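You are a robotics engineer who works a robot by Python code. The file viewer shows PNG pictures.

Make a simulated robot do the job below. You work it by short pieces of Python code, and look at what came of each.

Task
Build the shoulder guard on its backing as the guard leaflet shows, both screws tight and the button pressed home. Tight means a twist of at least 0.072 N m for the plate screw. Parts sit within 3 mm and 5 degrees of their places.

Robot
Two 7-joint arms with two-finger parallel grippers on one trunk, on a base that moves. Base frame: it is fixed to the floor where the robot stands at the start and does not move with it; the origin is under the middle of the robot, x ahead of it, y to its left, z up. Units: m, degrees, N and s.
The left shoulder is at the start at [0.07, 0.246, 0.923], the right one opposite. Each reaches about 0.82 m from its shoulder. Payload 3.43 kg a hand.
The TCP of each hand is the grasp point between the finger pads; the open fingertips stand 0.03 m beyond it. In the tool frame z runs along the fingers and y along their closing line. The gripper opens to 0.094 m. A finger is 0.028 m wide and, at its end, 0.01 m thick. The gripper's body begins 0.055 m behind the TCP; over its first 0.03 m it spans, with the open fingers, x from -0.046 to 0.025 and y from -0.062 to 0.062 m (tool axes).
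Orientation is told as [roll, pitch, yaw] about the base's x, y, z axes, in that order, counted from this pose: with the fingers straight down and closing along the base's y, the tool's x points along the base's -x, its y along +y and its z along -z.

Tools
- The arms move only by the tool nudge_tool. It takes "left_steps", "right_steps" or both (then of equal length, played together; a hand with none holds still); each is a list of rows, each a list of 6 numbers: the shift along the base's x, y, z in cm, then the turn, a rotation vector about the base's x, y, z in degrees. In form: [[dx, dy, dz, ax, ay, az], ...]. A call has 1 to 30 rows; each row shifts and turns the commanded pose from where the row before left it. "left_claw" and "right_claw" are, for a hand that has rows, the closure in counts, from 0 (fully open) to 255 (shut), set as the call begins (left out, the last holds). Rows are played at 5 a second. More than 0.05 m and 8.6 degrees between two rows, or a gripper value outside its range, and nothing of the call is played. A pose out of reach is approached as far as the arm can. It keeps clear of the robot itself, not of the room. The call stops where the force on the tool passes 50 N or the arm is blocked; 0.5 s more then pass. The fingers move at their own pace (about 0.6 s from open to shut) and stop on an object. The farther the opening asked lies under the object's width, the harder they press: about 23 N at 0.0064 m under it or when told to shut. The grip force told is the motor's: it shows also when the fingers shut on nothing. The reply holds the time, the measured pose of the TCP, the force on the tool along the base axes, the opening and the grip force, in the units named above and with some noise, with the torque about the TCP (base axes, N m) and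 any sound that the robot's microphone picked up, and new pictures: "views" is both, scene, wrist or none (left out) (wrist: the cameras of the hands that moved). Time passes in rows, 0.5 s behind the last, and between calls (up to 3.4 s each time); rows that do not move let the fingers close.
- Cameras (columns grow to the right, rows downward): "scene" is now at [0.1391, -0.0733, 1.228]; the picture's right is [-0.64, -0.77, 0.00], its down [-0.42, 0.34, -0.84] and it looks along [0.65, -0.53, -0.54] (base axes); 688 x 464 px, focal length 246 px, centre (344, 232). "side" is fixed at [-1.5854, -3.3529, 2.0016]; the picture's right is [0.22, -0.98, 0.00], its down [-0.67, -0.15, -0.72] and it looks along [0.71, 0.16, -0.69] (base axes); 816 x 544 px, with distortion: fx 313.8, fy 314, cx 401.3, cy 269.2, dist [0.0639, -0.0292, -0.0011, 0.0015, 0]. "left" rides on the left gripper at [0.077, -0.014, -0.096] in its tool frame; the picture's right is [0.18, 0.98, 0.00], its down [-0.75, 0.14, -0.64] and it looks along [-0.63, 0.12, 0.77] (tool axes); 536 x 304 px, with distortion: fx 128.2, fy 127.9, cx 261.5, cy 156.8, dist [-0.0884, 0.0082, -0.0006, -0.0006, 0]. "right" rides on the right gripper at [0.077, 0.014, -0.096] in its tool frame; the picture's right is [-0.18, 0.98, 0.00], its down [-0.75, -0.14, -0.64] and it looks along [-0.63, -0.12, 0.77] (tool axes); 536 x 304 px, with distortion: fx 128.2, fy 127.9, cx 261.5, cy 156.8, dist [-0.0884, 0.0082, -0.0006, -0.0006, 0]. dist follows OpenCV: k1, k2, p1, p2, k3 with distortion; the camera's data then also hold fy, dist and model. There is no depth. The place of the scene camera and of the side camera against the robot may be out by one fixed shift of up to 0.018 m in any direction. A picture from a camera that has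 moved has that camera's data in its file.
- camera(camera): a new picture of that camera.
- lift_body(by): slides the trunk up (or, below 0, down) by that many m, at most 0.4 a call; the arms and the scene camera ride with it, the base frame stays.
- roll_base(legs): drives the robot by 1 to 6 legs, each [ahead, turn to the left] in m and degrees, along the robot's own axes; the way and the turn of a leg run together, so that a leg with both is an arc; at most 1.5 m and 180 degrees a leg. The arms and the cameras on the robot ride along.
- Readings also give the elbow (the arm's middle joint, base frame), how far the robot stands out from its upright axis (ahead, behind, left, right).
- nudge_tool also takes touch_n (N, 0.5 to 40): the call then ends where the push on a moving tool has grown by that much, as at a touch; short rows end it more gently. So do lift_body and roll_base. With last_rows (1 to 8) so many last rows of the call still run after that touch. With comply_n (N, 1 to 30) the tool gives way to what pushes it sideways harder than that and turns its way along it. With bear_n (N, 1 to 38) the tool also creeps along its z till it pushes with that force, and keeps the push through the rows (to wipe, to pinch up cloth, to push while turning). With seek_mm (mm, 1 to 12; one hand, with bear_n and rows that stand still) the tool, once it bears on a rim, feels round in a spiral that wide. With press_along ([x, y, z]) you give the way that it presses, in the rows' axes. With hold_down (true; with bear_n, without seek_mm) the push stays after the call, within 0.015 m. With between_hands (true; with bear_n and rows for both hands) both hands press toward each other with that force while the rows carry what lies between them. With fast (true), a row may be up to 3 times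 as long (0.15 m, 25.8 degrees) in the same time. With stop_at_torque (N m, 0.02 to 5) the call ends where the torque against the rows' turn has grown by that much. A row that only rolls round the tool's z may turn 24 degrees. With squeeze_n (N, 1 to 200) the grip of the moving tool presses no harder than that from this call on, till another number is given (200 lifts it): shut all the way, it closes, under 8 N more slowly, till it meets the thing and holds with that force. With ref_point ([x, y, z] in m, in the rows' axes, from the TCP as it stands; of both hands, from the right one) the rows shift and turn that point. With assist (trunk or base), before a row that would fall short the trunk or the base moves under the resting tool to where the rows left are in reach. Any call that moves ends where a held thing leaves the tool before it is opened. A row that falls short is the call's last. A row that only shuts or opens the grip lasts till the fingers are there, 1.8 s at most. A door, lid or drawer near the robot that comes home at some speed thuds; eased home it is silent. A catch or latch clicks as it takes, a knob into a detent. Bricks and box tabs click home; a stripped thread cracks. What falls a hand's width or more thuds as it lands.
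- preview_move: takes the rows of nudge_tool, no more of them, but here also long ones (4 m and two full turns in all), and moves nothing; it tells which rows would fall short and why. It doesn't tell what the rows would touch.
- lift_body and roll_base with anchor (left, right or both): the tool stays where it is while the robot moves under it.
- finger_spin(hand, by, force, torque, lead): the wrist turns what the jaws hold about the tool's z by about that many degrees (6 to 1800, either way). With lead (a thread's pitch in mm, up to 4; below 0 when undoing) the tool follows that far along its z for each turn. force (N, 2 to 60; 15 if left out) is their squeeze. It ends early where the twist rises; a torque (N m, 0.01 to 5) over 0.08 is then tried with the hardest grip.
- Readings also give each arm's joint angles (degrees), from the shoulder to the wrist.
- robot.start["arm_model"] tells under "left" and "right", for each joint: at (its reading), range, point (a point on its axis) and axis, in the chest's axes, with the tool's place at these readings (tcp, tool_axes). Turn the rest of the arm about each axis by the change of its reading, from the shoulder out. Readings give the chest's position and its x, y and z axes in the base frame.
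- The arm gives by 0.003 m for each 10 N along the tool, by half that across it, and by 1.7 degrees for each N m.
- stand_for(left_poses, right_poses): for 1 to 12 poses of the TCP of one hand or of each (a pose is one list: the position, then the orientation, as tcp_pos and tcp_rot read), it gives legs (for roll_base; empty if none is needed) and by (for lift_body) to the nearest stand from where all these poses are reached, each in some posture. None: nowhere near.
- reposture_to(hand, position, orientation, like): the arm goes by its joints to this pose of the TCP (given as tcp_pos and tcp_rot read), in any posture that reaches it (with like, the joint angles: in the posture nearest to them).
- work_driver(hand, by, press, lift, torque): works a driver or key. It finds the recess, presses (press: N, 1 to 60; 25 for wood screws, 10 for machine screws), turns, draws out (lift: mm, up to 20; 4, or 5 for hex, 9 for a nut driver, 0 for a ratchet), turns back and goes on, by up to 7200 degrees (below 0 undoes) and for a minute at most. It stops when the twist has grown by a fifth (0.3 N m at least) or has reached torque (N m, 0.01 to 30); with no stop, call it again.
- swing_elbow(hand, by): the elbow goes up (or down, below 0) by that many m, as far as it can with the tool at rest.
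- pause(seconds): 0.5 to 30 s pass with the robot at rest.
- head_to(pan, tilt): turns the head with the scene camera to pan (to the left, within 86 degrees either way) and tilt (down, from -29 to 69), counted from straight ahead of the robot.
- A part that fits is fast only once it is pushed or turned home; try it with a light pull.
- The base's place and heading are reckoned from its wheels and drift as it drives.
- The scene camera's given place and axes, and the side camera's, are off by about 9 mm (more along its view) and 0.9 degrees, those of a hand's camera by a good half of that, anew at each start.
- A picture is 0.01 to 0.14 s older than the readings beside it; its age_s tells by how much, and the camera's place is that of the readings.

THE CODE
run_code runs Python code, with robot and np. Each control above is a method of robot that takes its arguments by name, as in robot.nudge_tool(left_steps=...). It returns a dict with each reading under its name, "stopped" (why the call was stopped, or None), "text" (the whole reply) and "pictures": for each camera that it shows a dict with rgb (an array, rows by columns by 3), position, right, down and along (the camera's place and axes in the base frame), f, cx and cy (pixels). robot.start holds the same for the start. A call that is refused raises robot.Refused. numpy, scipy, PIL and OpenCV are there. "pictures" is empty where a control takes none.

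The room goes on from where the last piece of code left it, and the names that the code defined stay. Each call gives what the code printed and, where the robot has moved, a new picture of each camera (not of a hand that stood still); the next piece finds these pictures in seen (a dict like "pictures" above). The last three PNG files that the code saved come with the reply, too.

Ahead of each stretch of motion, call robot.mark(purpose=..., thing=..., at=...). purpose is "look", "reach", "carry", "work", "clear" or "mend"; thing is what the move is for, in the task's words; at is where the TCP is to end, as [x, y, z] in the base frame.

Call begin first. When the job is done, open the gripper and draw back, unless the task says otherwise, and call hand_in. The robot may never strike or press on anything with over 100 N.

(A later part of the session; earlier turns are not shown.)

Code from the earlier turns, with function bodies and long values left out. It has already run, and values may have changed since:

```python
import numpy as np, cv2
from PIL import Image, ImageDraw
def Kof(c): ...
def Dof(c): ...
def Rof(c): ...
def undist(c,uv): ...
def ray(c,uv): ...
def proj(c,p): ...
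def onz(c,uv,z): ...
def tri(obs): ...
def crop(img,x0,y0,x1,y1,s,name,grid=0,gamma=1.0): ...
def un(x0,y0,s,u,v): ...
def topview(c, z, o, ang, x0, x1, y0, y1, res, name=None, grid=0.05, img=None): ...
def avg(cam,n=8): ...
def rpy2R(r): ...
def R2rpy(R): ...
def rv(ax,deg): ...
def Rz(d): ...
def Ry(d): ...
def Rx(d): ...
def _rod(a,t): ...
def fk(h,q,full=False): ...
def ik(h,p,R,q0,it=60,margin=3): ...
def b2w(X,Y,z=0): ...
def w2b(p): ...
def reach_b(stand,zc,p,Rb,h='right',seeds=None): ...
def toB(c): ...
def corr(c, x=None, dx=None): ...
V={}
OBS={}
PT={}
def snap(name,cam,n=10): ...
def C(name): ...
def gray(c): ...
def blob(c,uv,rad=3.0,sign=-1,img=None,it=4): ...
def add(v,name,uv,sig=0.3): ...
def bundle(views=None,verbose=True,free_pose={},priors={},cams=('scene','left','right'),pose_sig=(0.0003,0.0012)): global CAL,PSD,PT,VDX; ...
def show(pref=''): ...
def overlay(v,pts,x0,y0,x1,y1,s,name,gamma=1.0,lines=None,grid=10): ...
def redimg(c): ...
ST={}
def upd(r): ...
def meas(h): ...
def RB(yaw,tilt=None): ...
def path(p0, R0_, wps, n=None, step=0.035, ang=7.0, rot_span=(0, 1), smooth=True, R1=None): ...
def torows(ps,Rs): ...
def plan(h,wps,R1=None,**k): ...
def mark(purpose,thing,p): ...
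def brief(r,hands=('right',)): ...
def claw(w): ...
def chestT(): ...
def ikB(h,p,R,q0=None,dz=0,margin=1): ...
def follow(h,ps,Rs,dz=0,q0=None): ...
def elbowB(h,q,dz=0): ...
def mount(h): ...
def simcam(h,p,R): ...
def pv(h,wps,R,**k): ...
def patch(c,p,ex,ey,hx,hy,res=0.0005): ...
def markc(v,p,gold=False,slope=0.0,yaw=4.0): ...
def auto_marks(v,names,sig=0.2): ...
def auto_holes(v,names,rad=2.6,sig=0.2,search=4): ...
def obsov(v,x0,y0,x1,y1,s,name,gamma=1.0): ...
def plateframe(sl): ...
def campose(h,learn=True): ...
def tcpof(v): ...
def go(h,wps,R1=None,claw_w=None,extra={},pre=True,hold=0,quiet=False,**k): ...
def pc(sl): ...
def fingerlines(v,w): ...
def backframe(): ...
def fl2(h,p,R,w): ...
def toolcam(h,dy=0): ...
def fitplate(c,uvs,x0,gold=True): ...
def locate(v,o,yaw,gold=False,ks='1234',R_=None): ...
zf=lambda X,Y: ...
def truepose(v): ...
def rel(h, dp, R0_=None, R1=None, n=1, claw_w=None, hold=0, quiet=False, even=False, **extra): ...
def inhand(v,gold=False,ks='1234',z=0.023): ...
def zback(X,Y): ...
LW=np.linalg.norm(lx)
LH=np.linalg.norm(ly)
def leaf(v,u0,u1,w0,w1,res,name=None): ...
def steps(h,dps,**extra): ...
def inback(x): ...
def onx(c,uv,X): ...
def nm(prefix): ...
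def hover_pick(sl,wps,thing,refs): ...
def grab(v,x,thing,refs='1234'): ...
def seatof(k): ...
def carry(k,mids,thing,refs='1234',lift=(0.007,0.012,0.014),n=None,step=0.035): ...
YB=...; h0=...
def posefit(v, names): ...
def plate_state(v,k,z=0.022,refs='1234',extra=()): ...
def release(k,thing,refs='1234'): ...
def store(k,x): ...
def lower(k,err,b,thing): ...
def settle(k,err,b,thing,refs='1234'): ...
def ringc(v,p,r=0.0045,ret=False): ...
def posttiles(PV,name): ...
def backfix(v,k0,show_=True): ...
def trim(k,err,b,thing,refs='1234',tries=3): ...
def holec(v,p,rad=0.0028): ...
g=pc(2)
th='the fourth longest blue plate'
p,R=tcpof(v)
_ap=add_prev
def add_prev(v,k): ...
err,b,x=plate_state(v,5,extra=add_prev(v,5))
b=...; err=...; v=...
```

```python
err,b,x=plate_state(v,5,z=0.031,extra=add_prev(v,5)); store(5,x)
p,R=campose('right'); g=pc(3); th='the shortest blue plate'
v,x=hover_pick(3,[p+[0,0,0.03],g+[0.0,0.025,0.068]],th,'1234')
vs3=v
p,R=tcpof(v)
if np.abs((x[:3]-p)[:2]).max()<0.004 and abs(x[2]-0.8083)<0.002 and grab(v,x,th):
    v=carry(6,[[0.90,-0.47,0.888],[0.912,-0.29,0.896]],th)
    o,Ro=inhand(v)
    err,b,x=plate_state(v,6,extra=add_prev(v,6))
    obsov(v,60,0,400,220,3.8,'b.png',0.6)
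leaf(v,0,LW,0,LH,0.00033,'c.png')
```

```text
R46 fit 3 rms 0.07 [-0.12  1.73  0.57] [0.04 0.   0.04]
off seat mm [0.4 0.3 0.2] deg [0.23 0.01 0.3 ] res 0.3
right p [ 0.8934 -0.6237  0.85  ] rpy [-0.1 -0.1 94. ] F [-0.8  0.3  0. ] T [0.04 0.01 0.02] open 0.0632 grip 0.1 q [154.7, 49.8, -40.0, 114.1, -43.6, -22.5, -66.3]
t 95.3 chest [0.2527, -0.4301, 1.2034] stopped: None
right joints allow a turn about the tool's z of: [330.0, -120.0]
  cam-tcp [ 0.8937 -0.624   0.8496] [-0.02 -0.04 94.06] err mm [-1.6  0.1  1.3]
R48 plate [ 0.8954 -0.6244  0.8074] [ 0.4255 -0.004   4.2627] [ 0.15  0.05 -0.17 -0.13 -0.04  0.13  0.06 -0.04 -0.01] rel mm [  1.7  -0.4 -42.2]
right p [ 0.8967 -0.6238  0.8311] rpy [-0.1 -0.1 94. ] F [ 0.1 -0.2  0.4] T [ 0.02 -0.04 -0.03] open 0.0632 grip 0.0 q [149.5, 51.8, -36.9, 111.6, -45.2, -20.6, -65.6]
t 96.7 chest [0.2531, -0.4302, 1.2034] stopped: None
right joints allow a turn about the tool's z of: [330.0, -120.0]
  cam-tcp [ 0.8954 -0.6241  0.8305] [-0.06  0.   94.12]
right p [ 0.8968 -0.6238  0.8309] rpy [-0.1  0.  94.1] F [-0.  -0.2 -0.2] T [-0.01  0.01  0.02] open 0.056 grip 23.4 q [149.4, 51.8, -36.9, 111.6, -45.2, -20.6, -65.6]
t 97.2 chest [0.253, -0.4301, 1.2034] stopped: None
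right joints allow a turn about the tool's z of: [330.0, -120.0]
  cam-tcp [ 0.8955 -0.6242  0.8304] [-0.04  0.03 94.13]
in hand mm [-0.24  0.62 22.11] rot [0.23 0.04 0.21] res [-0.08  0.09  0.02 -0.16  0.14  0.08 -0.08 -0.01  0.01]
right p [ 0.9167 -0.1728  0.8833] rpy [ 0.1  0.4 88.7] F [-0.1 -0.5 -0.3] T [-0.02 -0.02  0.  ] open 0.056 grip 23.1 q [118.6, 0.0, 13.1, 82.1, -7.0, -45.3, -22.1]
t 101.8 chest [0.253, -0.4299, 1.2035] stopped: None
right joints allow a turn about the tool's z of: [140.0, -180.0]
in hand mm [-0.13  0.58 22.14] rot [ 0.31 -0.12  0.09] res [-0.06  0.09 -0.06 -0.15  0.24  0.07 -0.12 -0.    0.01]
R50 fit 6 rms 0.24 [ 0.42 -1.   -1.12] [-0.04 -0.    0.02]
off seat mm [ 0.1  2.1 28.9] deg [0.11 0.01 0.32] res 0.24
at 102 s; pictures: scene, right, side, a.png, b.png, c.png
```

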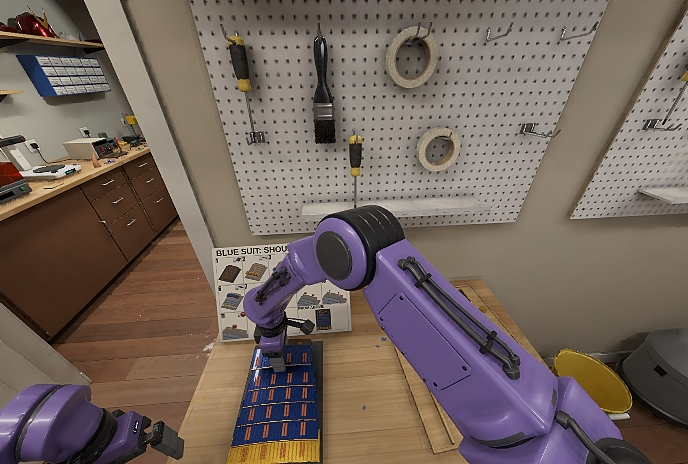

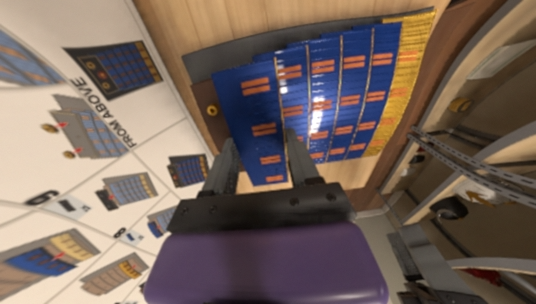

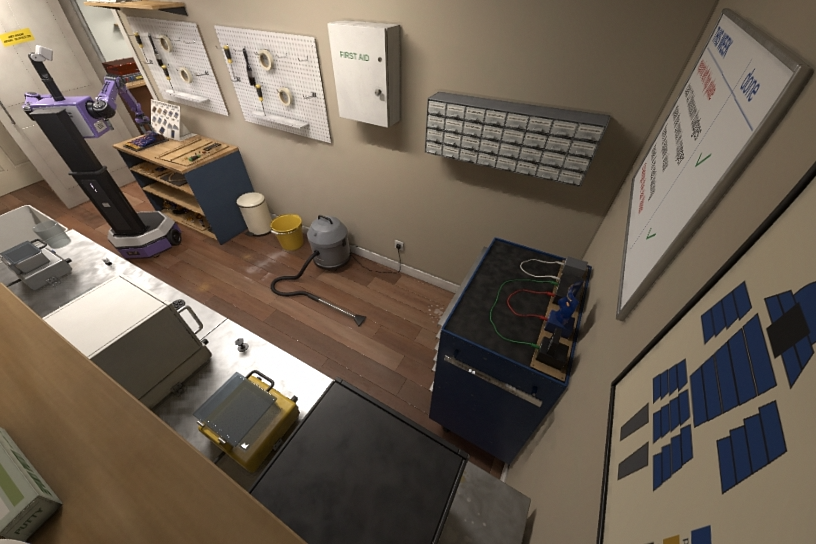

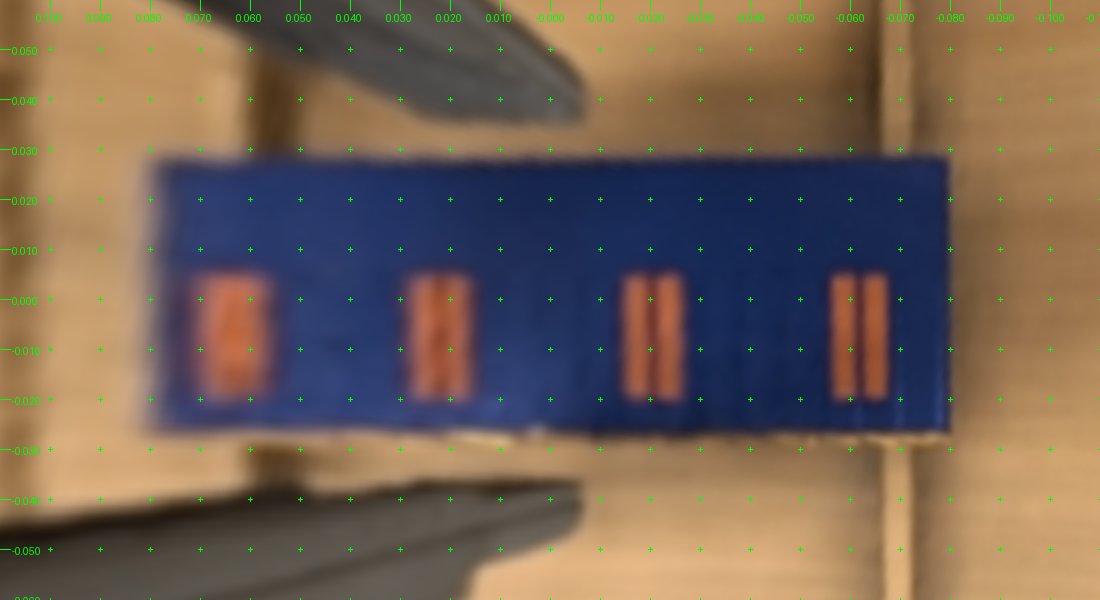

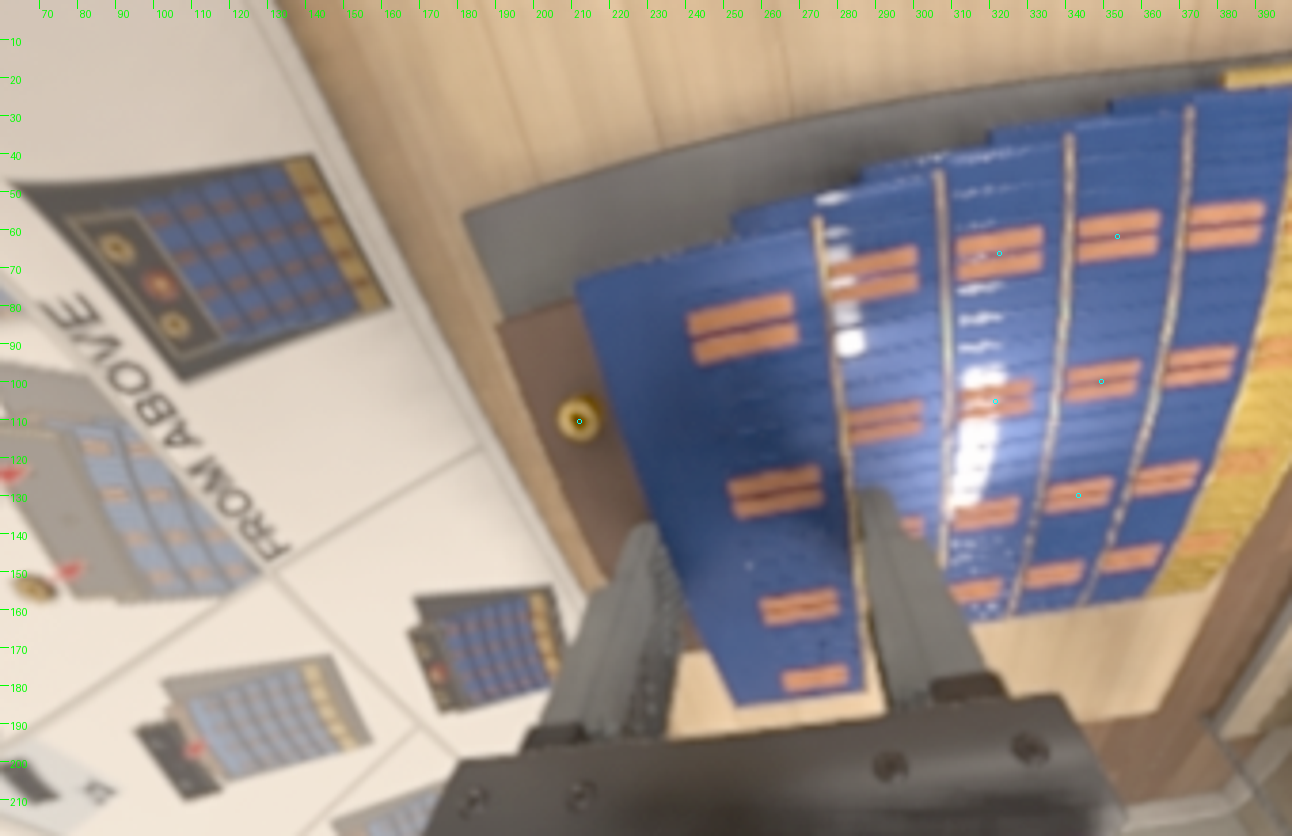

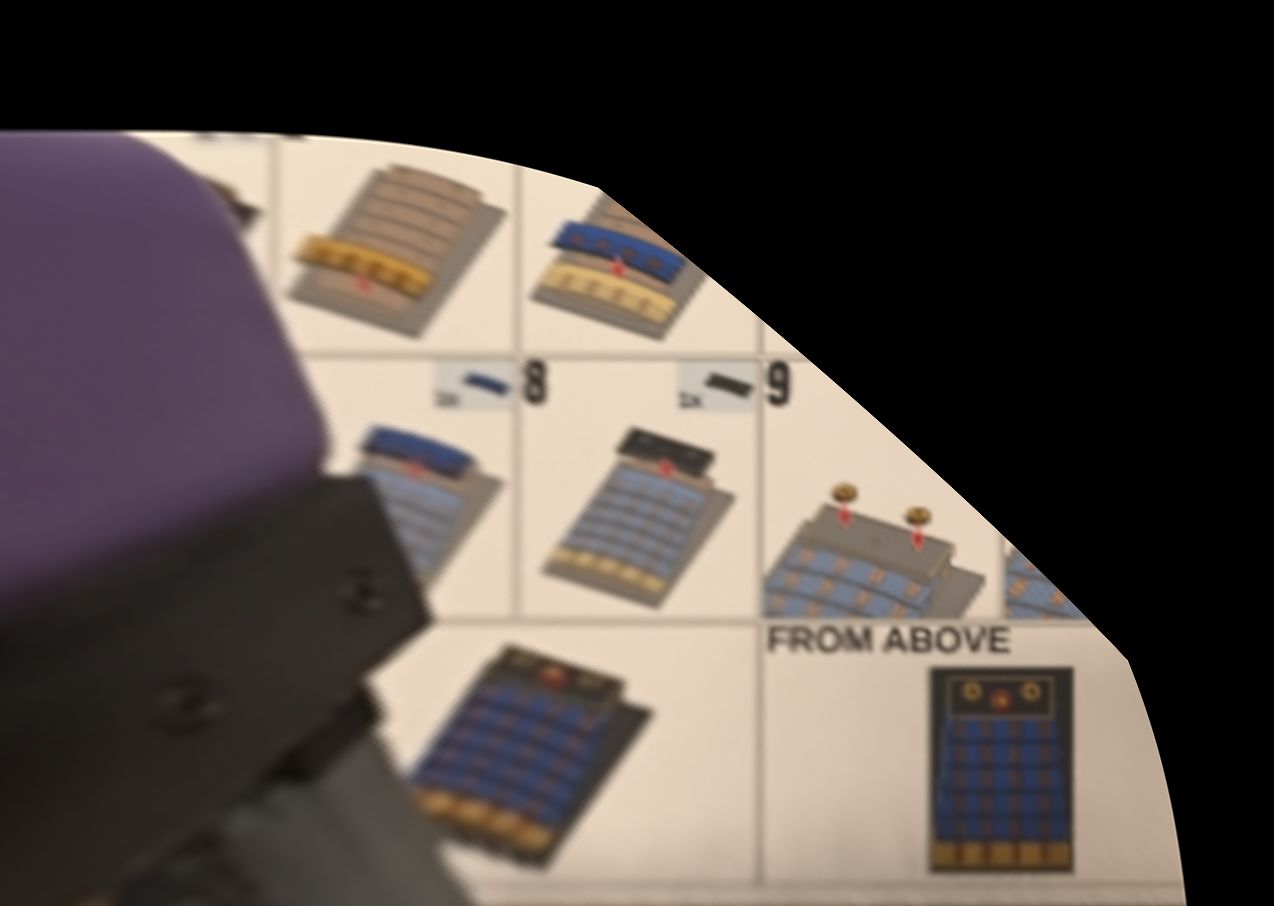

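```python
vcur=v
for w,k in (('R44',5),('R45',5),('R50',6)):
    ex=_ap(w,k); posefit(w,[n for n in ex if n not in ('b33','b43') or (n=='b33' and k==6)]+(['h6R'] if k==5 else []))
ob=[(C(w),holec(w,PT['pR'])) for w in ['S1','R30','R33','R37','R38','R40','R44','R45','R50']]; PT['pR'],e=tri(ob); print(PT['pR'],Rz(-YB)@(PT['pR']-h0),e)
def add_prev(v,k):
    ex=[n for n in _ap(v,k) if n!='b%d3'%(k-2)]; add(v,'pR',holec(corr(V[v]),PT['pR']),0.2); return ex+['pR']
err,b,x=plate_state(vcur,6,extra=add_prev(vcur,6))
print([(n,np.round(proj(C(vcur),PT[n])-uv,2)) for (w,n),(uv,s) in OBS.items() if w==vcur])
v,err,b=settle(6,err+[0.0003,0,0],b,th)
if err[2]>0.005 and ST['right_grasp_force']>10: v,err,b=trim(6,err,b,th,tries=2)
```

```text
R44 fit 5 rms 0.08 [ 0.42 -0.74  0.06] [-0.03 -0.04  0.03]
R45 fit 5 rms 0.13 [0.37 0.94 0.2 ] [ 0.02 -0.04  0.03]
R50 fit 4 rms 0.22 [ 0.71 -1.13 -0.4 ] [-0.04 -0.03  0.04]
[ 0.9629 -0.2186  0.8394] [ 0.2106 -0.0425  0.031 ] [array([-0.2, -0.1]), array([-0.1, -0. ]), array([ 0.3, -0. ]), array([-0.1, -0.1]), array([ 0.1, -0. ]), array([-0.1, -0.1]), array([ 0.1, -0.2]), array([-0.1,  0. ]), array([ 0. , -0.1])]
R50 fit 5 rms 0.20 [ 0.68 -1.15 -0.46] [-0.04 -0.03  0.03]
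off seat mm [ 0.4  1.9 29.6] deg [0.11 0.01 0.33] res 0.24
[('b44', array([-0.56,  0.05])), ('b43', array([-0.33, -0.01])), ('b34', array([ 0.09, -0.07])), ('b33', array([0.06, 0.06])), ('b32', array([ 0.13, -0.18])), ('pR', array([ 0.  , -0.03]))]
right p [ 0.9161 -0.1763  0.8629] rpy [-0.1  0.2 88.3] F [ 0.1 -1.3  1.4] T [ 0.03 -0.01  0.04] open 0.056 grip 23.3 q [115.8, -0.3, 12.5, 80.8, -7.6, -43.3, -22.4]
t 103.9 chest [0.2528, -0.4299, 1.2034] stopped: stopped in row 8 (right hand): the force on the tool changed by as much as was asked; the commanded pose now lies on the row's line, as far along as the tool got
right joints allow a turn about the tool's z of: [140.0, -180.0]
stopped in row 8 (right hand): the force on the tool changed by as much as was asked; the commanded pose now lies on the row's line, as far along as the tool got
  cam-tcp [ 0.916  -0.1748  0.8626] [-0.01  0.33 88.27]
R51 fit 4 rms 0.11 [ 1.28 -0.6   0.46] [-0.02 -0.04  0.02]
off seat mm [ 0.5 -0.6  9.3] deg [-0.06  0.   -0.22] res 0.25
right p [ 0.9161 -0.1762  0.8629] rpy [-0.1  0.2 88.3] F [-0.   0.1  0.6] T [-0.01 -0.    0.02] open 0.061 grip 0.8 q [115.9, -0.3, 12.5, 80.9, -7.6, -43.2, -22.4]
t 104.5 chest [0.253, -0.4299, 1.2035] stopped: None
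right joints allow a turn about the tool's z of: [140.0, -180.0]
  cam-tcp [ 0.916  -0.1747  0.8626] [-0.04  0.31 88.26]
Traceback (most recent call last):
  File "code57", line 10, in <module>
    v,err,b=settle(6,err+[0.0003,0,0],b,th)
            ~~~~~~^^^^^^^^^^^^^^^^^^^^^^^^^
  File "code46", line 11, in settle
    v,err,b=release(k,thing,refs)
            ~~~~~~~^^^^^^^^^^^^^^
  File "code41", line 6, in release
    err,b,x=plate_state(v,k,z=0.031,refs=refs)
            ~~~~~~~~~~~^^^^^^^^^^^^^^^^^^^^^^^
ValueError: operands could not be broadcast together with shapes (1,0) (3,)
at 105 s; pictures: scene, right, side
```

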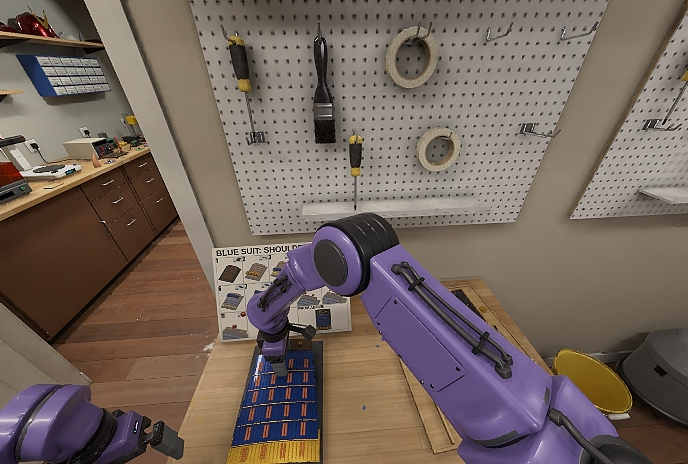

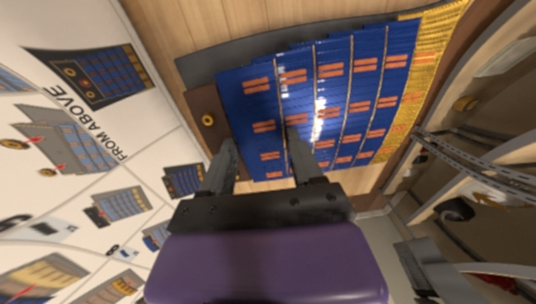

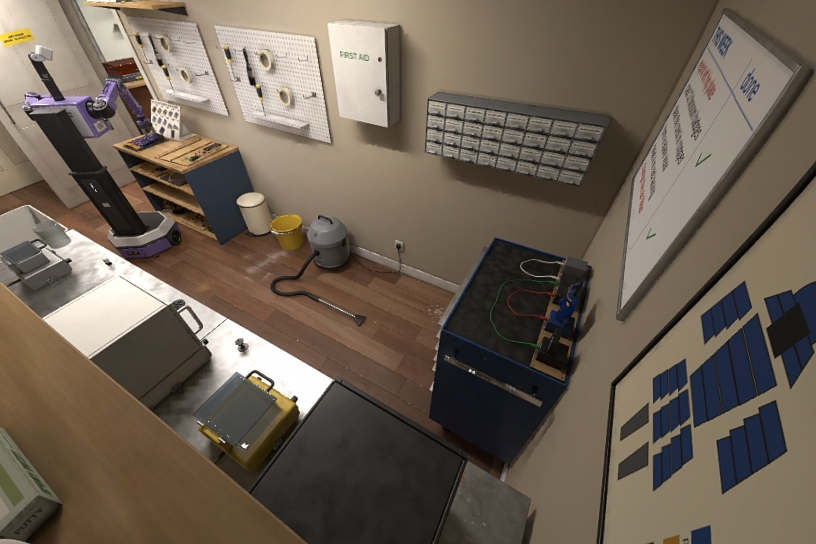

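```python
v='R52'; err,b,x=plate_state(v,6,z=0.031,extra=add_prev(v,6)); store(6,x)
crop(V[v],0,0,480,220,2.8,'a.png',20,0.7)
ims=[topview(C(w),0.803,[1.07,-0.78],4.1,-0.1,0.1,-0.06,0.06,0.0003,None,0.02) for w in ('R1','S1','S10')]
im=Image.new('RGB',(1200,667)); [im.paste(a,(400*i,0)) for i,a in enumerate(ims)]; im.save('b.png')
ims=[crop(V[w],0,0,300,70,4.5,None,10,0.7) for w in ('R3','R4','R6','R35')]
im=Image.new('RGB',(1350,1260)); [im.paste(a,(0,315*i)) for i,a in enumerate(ims)]; im.save('c.png')
```

```text
R52 fit 4 rms 0.12 [ 1.28 -0.58  0.43] [-0.02 -0.05  0.03]
off seat mm [0.6 0.5 0.4] deg [ 0.19  0.01 -0.08] res 0.2
at 105 s; pictures: a.png, b.png, c.png
```

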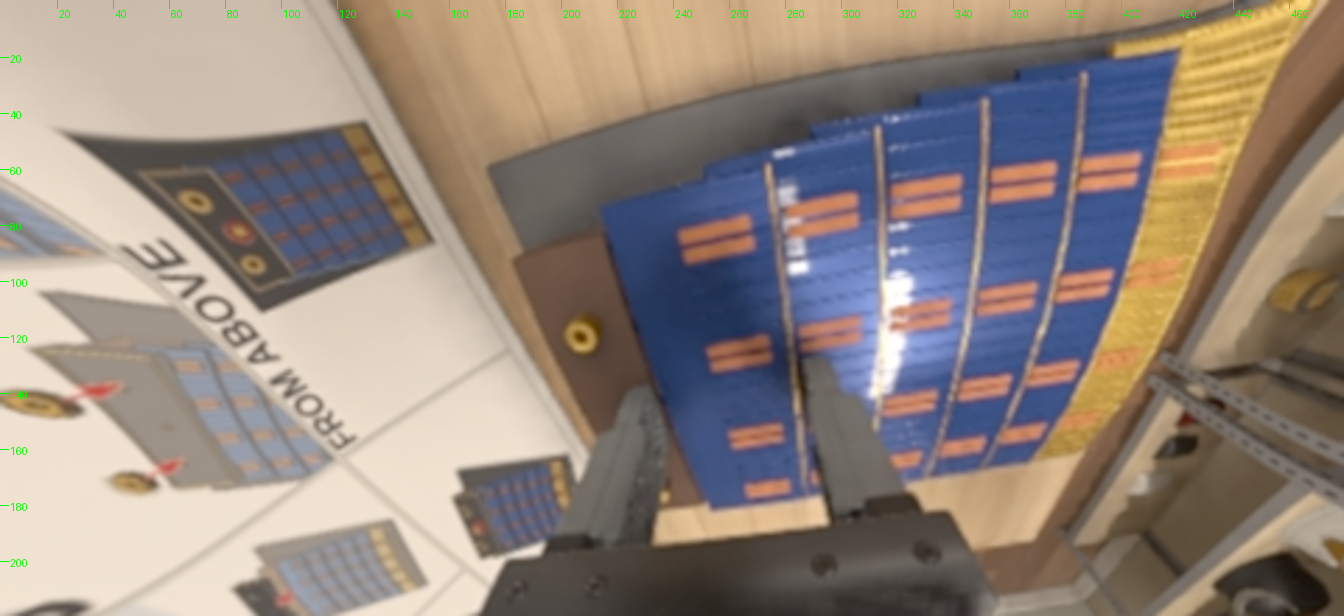

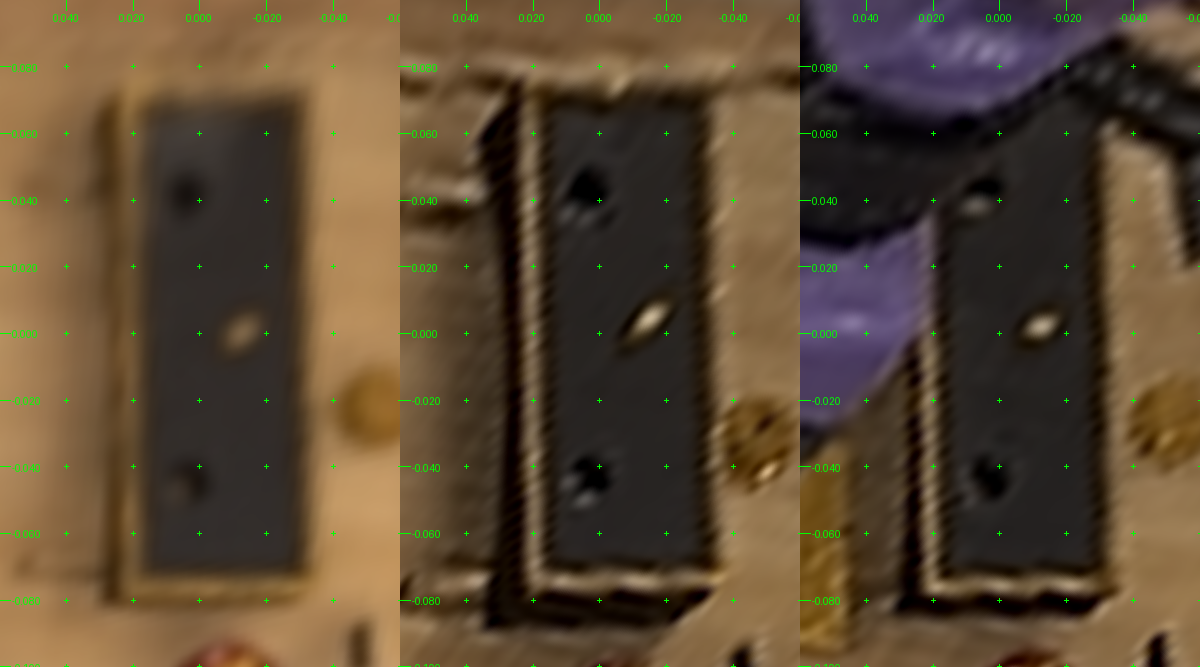

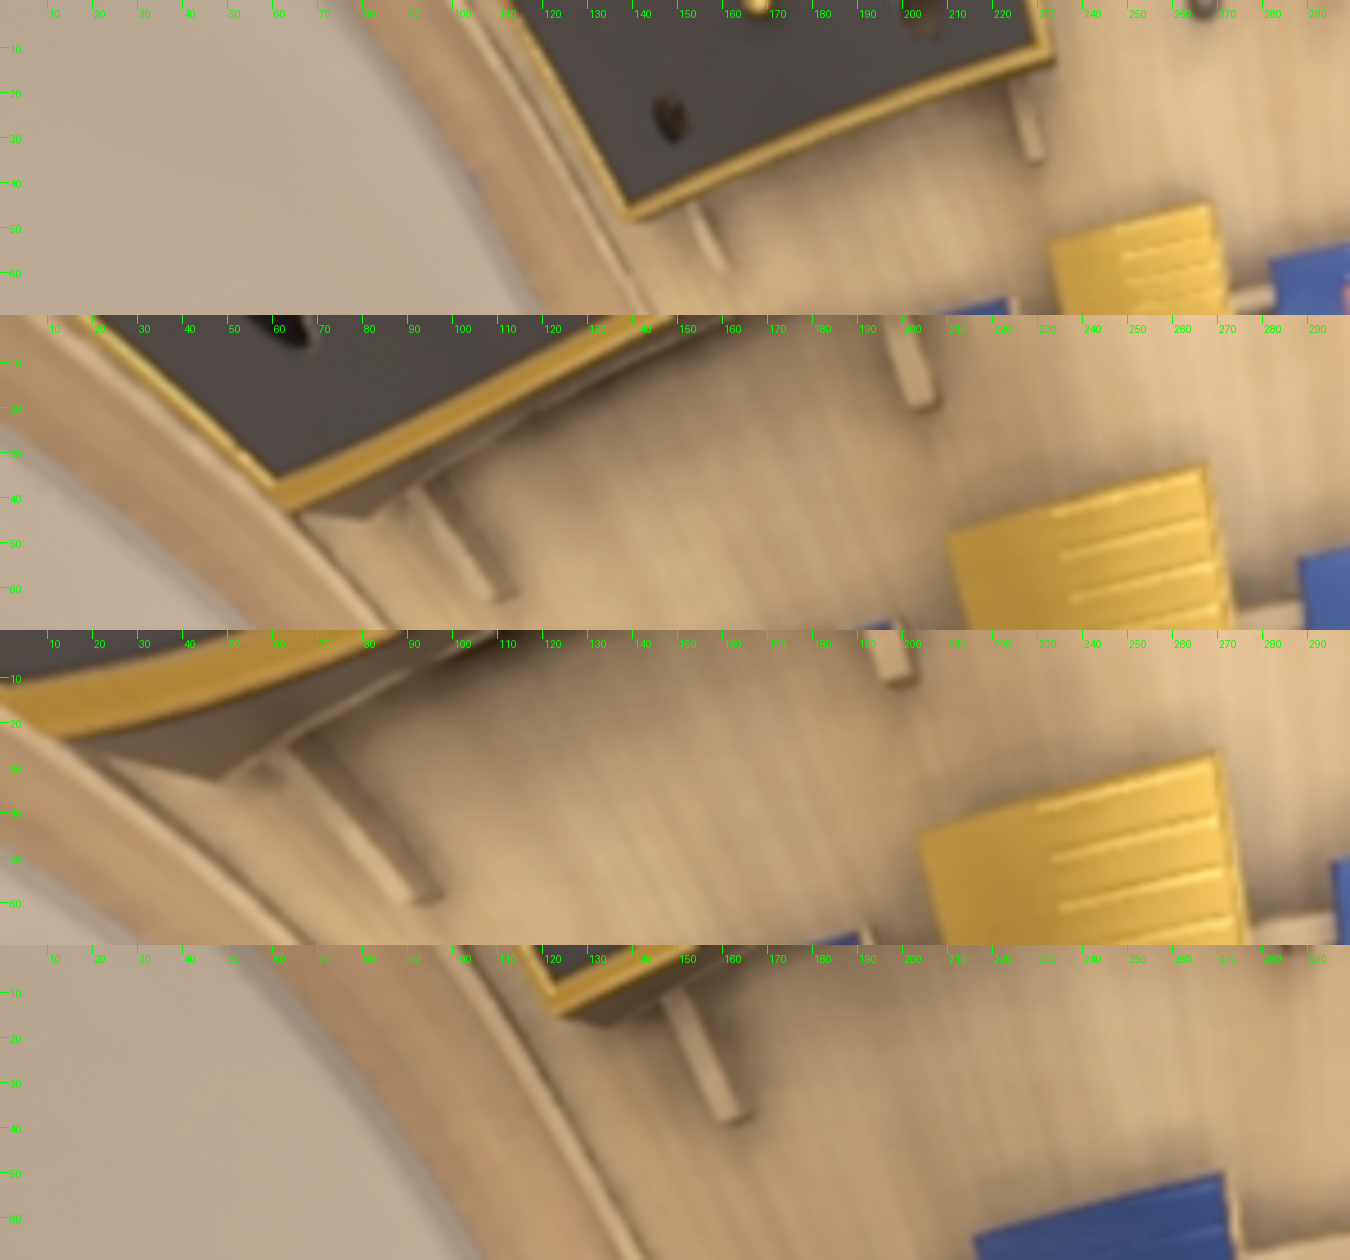

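```python
p,R=campose('right'); gk=np.array([1.0694,-0.786,0.803]); th='the black top plate'
wps=[p+[0,0,0.035],[0.97,-0.55,0.90],gk+[-0.03,0.02,0.085],gk+[0,0,0.045]]
ps,Rs=path(p,R,wps,R1=RB(4.1),step=0.045,rot_span=(0.12,0.85))
o=follow('right',ps,Rs); print(len(ps),np.round(o[-1][0]),o[-1][1])
ps2,Rs2=path(ps[-1],Rs[-1],[gk+[0,0,0.07],[0.96,-0.5,0.89],[0.955,-0.176,0.88]],R1=RB(-91.4),step=0.035,rot_span=(0.15,0.85))
o2=follow('right',ps2,Rs2,q0=o[-1][0]); print(len(ps2),np.round(o2[-1][0]),o2[-1][1])
mark('reach',th,gk+[0,0,0.0235])
r=go('right',wps,RB(4.1),claw_w=0.068,step=0.045,rot_span=(0.12,0.85))
v=nm('R'); snap(v,'right'); vk=v; snap('S53','scene',6)
topview(C(v),0.803,gk,4.1,-0.13,0.09,-0.11,0.06,0.0002,'a.png',0.01)
crop(V[v],60,0,400,200,4,'b.png',10,0.7)
```

```text
22 [103.  63.  -7.  41.  12. -65. -13.] 0.0001359318174462528
26 [113. -21. -17.  73.  49. -54. 127.] 3.0514237037120534e-06
right p [ 1.0705 -0.7882  0.8475] rpy [ 0.1 -0.1  4. ] F [0.3 0.2 0.1] T [0.02 0.05 0.  ] open 0.068 grip 0.0 q [102.8, 63.0, -7.8, 40.3, 13.4, -65.1, -13.4]
t 109.3 chest [0.253, -0.4302, 1.2035] stopped: None
right joints allow a turn about the tool's z of: [200.0, -170.0]
  cam-tcp [ 1.0713 -0.7872  0.8482] [ 0.08 -0.16  4.03] err mm [ 1.9 -1.2  0.2]
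at 109 s; pictures: scene, right, side, a.png, b.png
```

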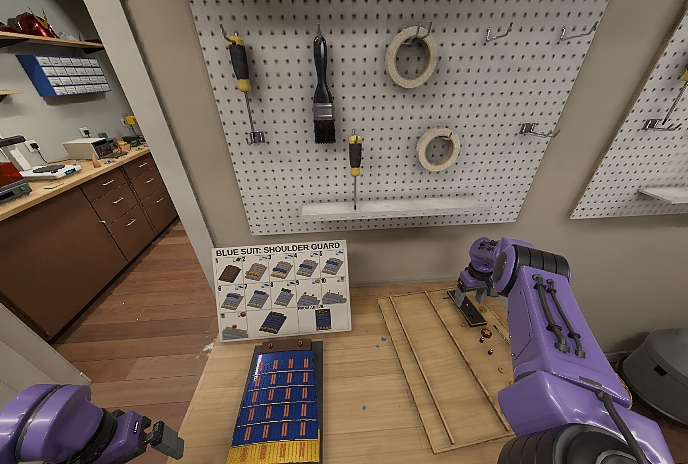

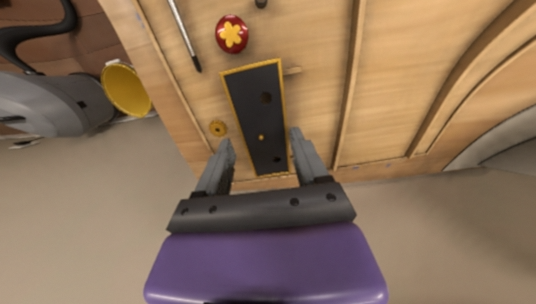

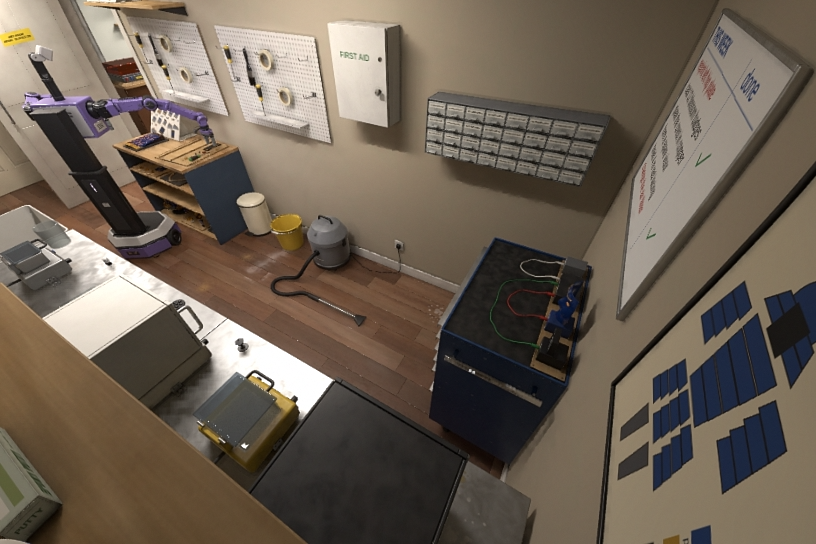

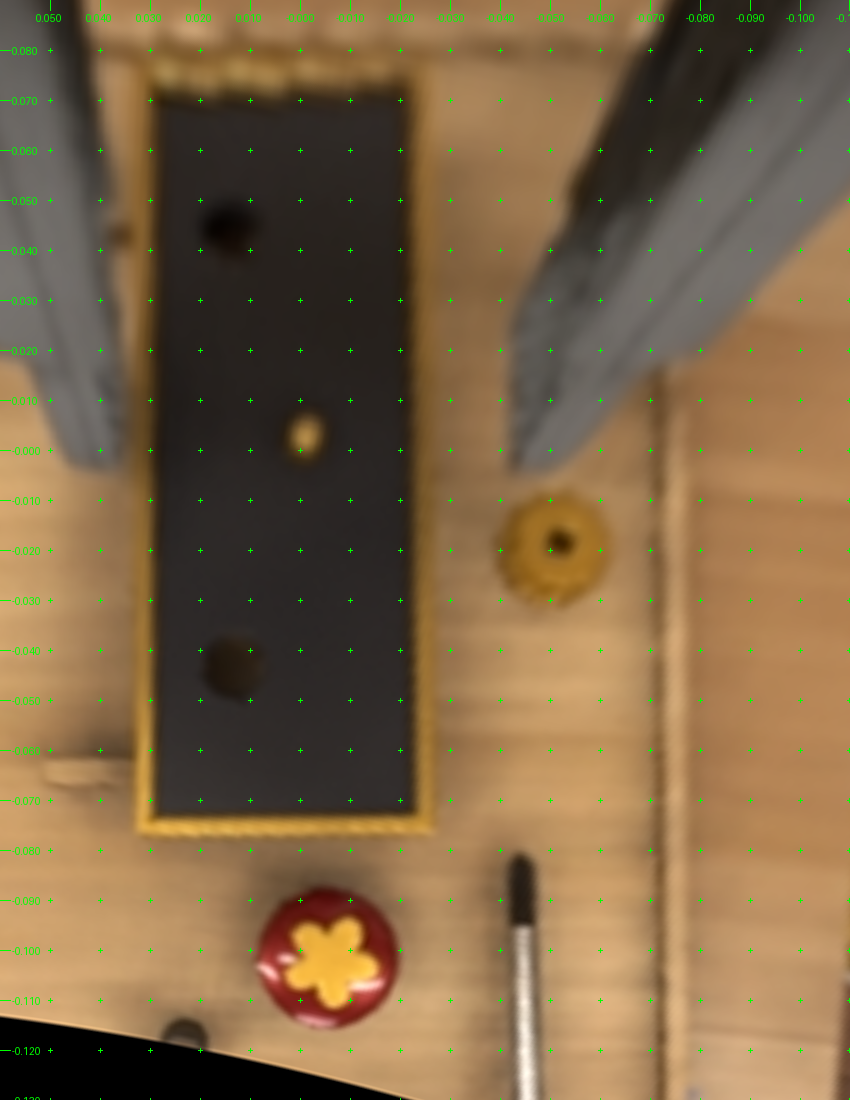

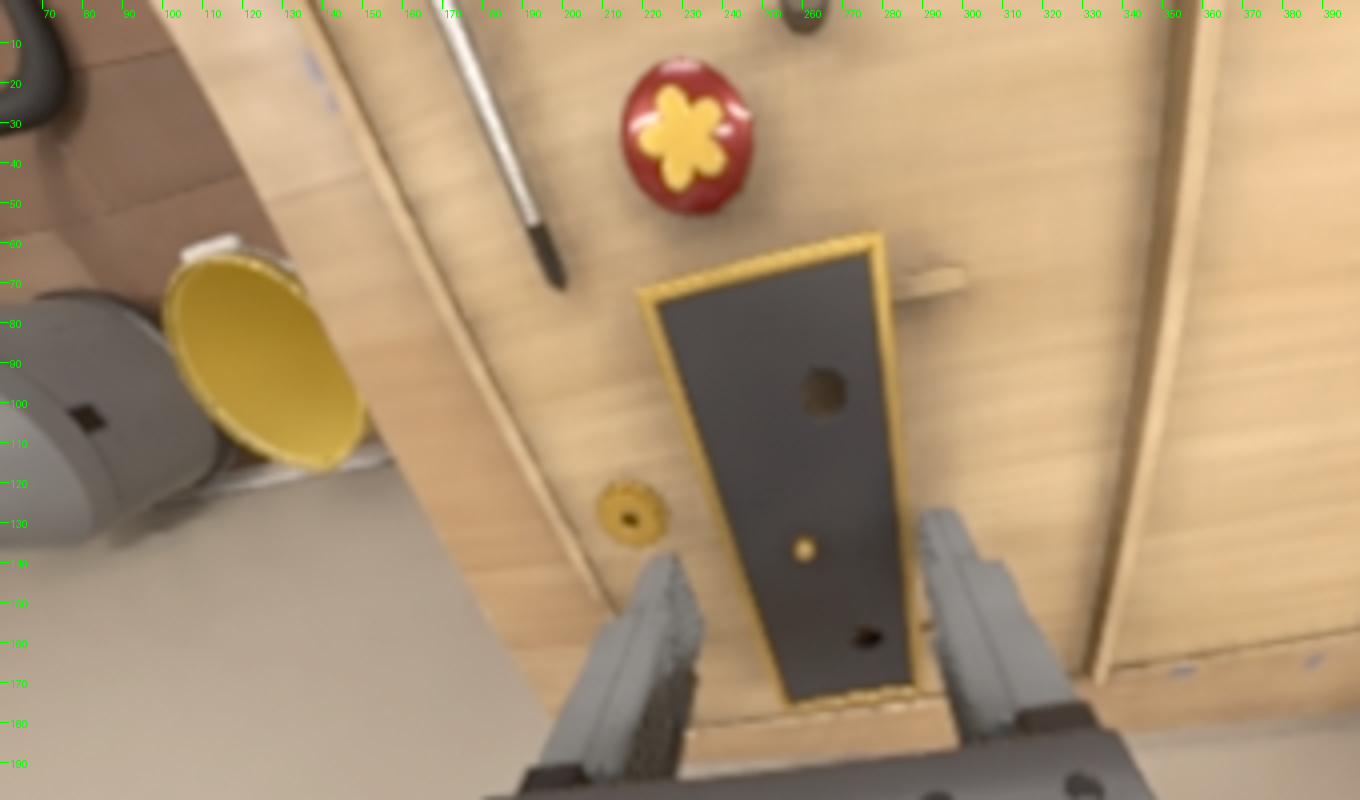

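```python
print(vk)
cA=[(vk,un(60,0,4,911,686)),('R3',un(0,0,4.5,629,205)),('R4',un(0,0,4.5,278,478-315)),('R35',un(0,0,4.5,555,987-945))]
cB=[(vk,un(60,0,4,869,248)),('R3',un(0,0,4.5,1036,43))]
for c_ in (cA,cB): print(tri([(C(w),u) for w,u in c_]))
print('far hole',tri([(C(vk),un(60,0,4,866,637)),(C('R3'),un(0,0,4.5,670,119)),(C('S1'),un(380,215,6,593,101))]))
print('near hole',tri([(C(vk),un(60,0,4,824,392)),(C('R3'),un(0,0,4.5,922,13)),(C('R1'),un(105,0,6,321,550)),(C('S1'),un(380,215,6,709,205))]))
print('stud',tri([(C(vk),un(60,0,4,804,549)),(C('R1'),un(105,0,6,300,634)),(C('S1'),un(380,215,6,677,142))]))
print('button',tri([(C(vk),un(60,0,4,684,137)),(C('R1'),un(105,0,6,275,399)),(C('S1'),un(380,215,6,842,300))]))
print('rosette2',tri([(C(vk),un(60,0,4,630,519)),(C('R1'),un(105,0,6,211,568)),(C('S1'),un(380,215,6,791,174))]))
print('driver tip',tri([(C(vk),un(60,0,4,562,290)),(C('R1'),un(105,0,6,200,428)),(C('S1'),un(380,215,6,888,262))]))
print('driver band',tri([(C(vk),un(60,0,4,533,225)),(C('R1'),un(105,0,6,195,394)),(C('S1'),un(380,215,6,907,279))]))
print('screw far',tri([(C('R1'),un(105,0,6,333,366)),(C('S1'),un(380,215,6,818,325)),(C('R28'),un(0,0,2.6,52,68))]))
print('screw near',tri([(C('R1'),un(105,0,6,331,258)),(C('S1'),un(380,215,6,893,394)),(C('R28'),un(0,0,2.6,156,38))]))
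```

```text
R54
(array([ 1.138 , -0.7532,  0.8041]), [array([-0.2, -0.3]), array([-0.7,  0.6]), array([-0.6,  0.2]), array([ 1.6, -0.6])])
(array([ 0.9927, -0.7628,  0.8102]), [array([-0.2, -0.7]), array([-0.4,  0.3])])
far hole (array([ 1.108 , -0.7695,  0.8071]), [array([-0., -0.]), array([-0.1,  0.3]), array([0.1, 0.1])])
near hole (array([ 1.0229, -0.7762,  0.8063]), [array([-0.6, -1. ]), array([-0.3,  0.2]), array([0.4, 0.4]), array([ 0.3, -0.1])])
stud (array([ 1.067, -0.787,  0.81 ]), [array([-0.4, -0.5]), array([0.3, 0.2]), array([ 0.2, -0.2])])
button (array([ 0.966 , -0.8014,  0.7966]), [array([-1.4, -0.9]), array([0.6, 0.4]), array([ 0. , -0.2])])
rosette2 (array([ 1.0583, -0.8443,  0.7922]), [array([-0.5, -0.7]), array([0.2, 0.4]), array([ 0. , -0.1])])
driver tip (array([ 0.991 , -0.8416,  0.7928]), [array([-1.6, -1. ]), array([0.3, 0.4]), array([-0.3, -0. ])])
driver band (array([ 0.9767, -0.8412,  0.7945]), [array([-0. , -0.5]), array([0.3, 0.6]), array([0.6, 0.1])])
screw far (array([ 0.9429, -0.7722,  0.8047]), [array([-0.3,  0.3]), array([0.5, 0.2]), array([4.5, 3. ])])
screw near (array([ 0.904 , -0.7756,  0.8033]), [array([-0.7,  0.2]), array([0.5, 0.3]), array([4.8, 4.3])])
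at 109 s; pictures: none, as the robot has not moved
```

```python
def edgefit(c,o,R,z,hx,hy,chan,segs,half=0.004,sign=1):
    # inner edge of the gold rim along four sides; returns offsets
    out={}
    for name,(axis,sg,ts) in segs.items():
        vals=[]
        for t in ts:
            s=np.arange(-half,half,0.0001)
            loc=np.c_[sg*(hx+s),np.full(len(s),t),0*s] if axis==0 else np.c_[np.full(len(s),t),sg*(hy+s),0*s]
            uv=proj(c,o+loc@R.T).astype(np.float32)
            f=cv2.remap(chan.astype(np.float32),uv[None,:,0],uv[None,:,1],cv2.INTER_CUBIC)[0]
            lo=f[:10].mean(); hi=f.max(); k=np.argmax(f>(lo+hi)/2); vals.append((t,sg*((hx if axis==0 else hy)+s[k])))
        out[name]=np.array(vals)
    return out
def blackpose(c,o,yaw,fingers=False):
    o=np.array(o,float); ch=c['rgbf'][...,0]*.6+c['rgbf'][...,1]*.4-c['rgbf'][...,2]*0.6
    for it in range(3):
        R=Rz(yaw)
        ts=np.r_[np.linspace(-0.065,-0.025,6),np.linspace(0.03,0.06,4)] if fingers else np.linspace(-0.065,0.06,12)
        E=edgefit(c,o,R,o[2],0.0722,0.0256,ch,{'L':(1,1,ts),'R':(1,-1,ts),'N':(0,-1,np.linspace(-0.018,0.018,5)),'F':(0,1,np.linspace(-0.018,0.018,5))})
        a=np.polyfit(E['L'][:,0],E['L'][:,1],1); b=np.polyfit(E['R'][:,0],E['R'][:,1],1); n=E['N'][:,1].mean(); f=E['F'][:,1].mean()
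        o=o+R@np.array([(n+f)/2,(a[1]+b[1])/2,0]); yaw+=np.degrees((a[0]+b[0])/2)
    print('black',o,round(yaw,2),'inner w %.4f len %.4f taper %.3f'%(a[1]-b[1],f-n,np.degrees(a[0]-b[0]))); return o,yaw
c=corr(V[vk]); ok_,yk=blackpose(c,[1.0675,-0.7832,0.8068],4.1)
topview(c,0.8068,ok_,yk,-0.085,0.085,-0.04,0.04,0.00015,'a.png',0.005)
p,R=tcpof(vk); tg=ok_+[0,0,0.0235]; print(tg-p)
mark('reach',th,tg)
r=rel('right',tg-p,R,RB(yk),n=4,touch_n=5)
if not r['stopped']:
    r=rel('right',np.zeros(3),n=1,claw_w=0.047)
    v=nm('R'); snap(v,'right'); vk2=v; p,R=tcpof(v); o2,y2_=blackpose(corr(V[v]),ok_,yk,True); print(R.T@(o2-p),y2_-R2rpy(R)[2])
    topview(corr(V[v]),0.8068,o2,y2_,-0.085,0.085,-0.04,0.04,0.00015,'b.png',0.005)
```

```text
black [ 1.0666 -0.7824  0.8068] 4.31 inner w 0.0508 len 0.1423 taper -0.346
[-0.0047  0.0048 -0.0179]
right p [ 1.066  -0.7828  0.8305] rpy [0.  0.  4.5] F [-0.2  0.4 -0.7] T [ 0.01  0.05 -0.02] open 0.068 grip 0.0 q [100.5, 62.6, -6.6, 41.8, 13.3, -61.9, -14.9]
t 110.6 chest [0.2531, -0.4302, 1.2035] stopped: None
right joints allow a turn about the tool's z of: [200.0, -170.0]
  cam-tcp [ 1.0657 -0.7821  0.8309] [-0.04 -0.21  4.6 ]
right p [ 1.0661 -0.7828  0.8304] rpy [0.  0.  4.5] F [-0.4  0.4 -0.1] T [-0.02 -0.03 -0.03] open 0.0573 grip 23.3 q [100.2, 62.6, -6.3, 41.6, 13.4, -62.0, -14.9]
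t 111.2 chest [0.2529, -0.43, 1.2035] stopped: None
right joints allow a turn about the tool's z of: [200.0, -170.0]
  cam-tcp [ 1.0657 -0.7821  0.8309] [-0.02 -0.2   4.59]
black [ 1.0666 -0.7816  0.8068] 4.32 inner w 0.0510 len 0.1433 taper -0.422
[-0.0009  0.0005  0.0241] -0.26850080327601233
at 111 s; pictures: scene, right, side, a.png, b.png
```

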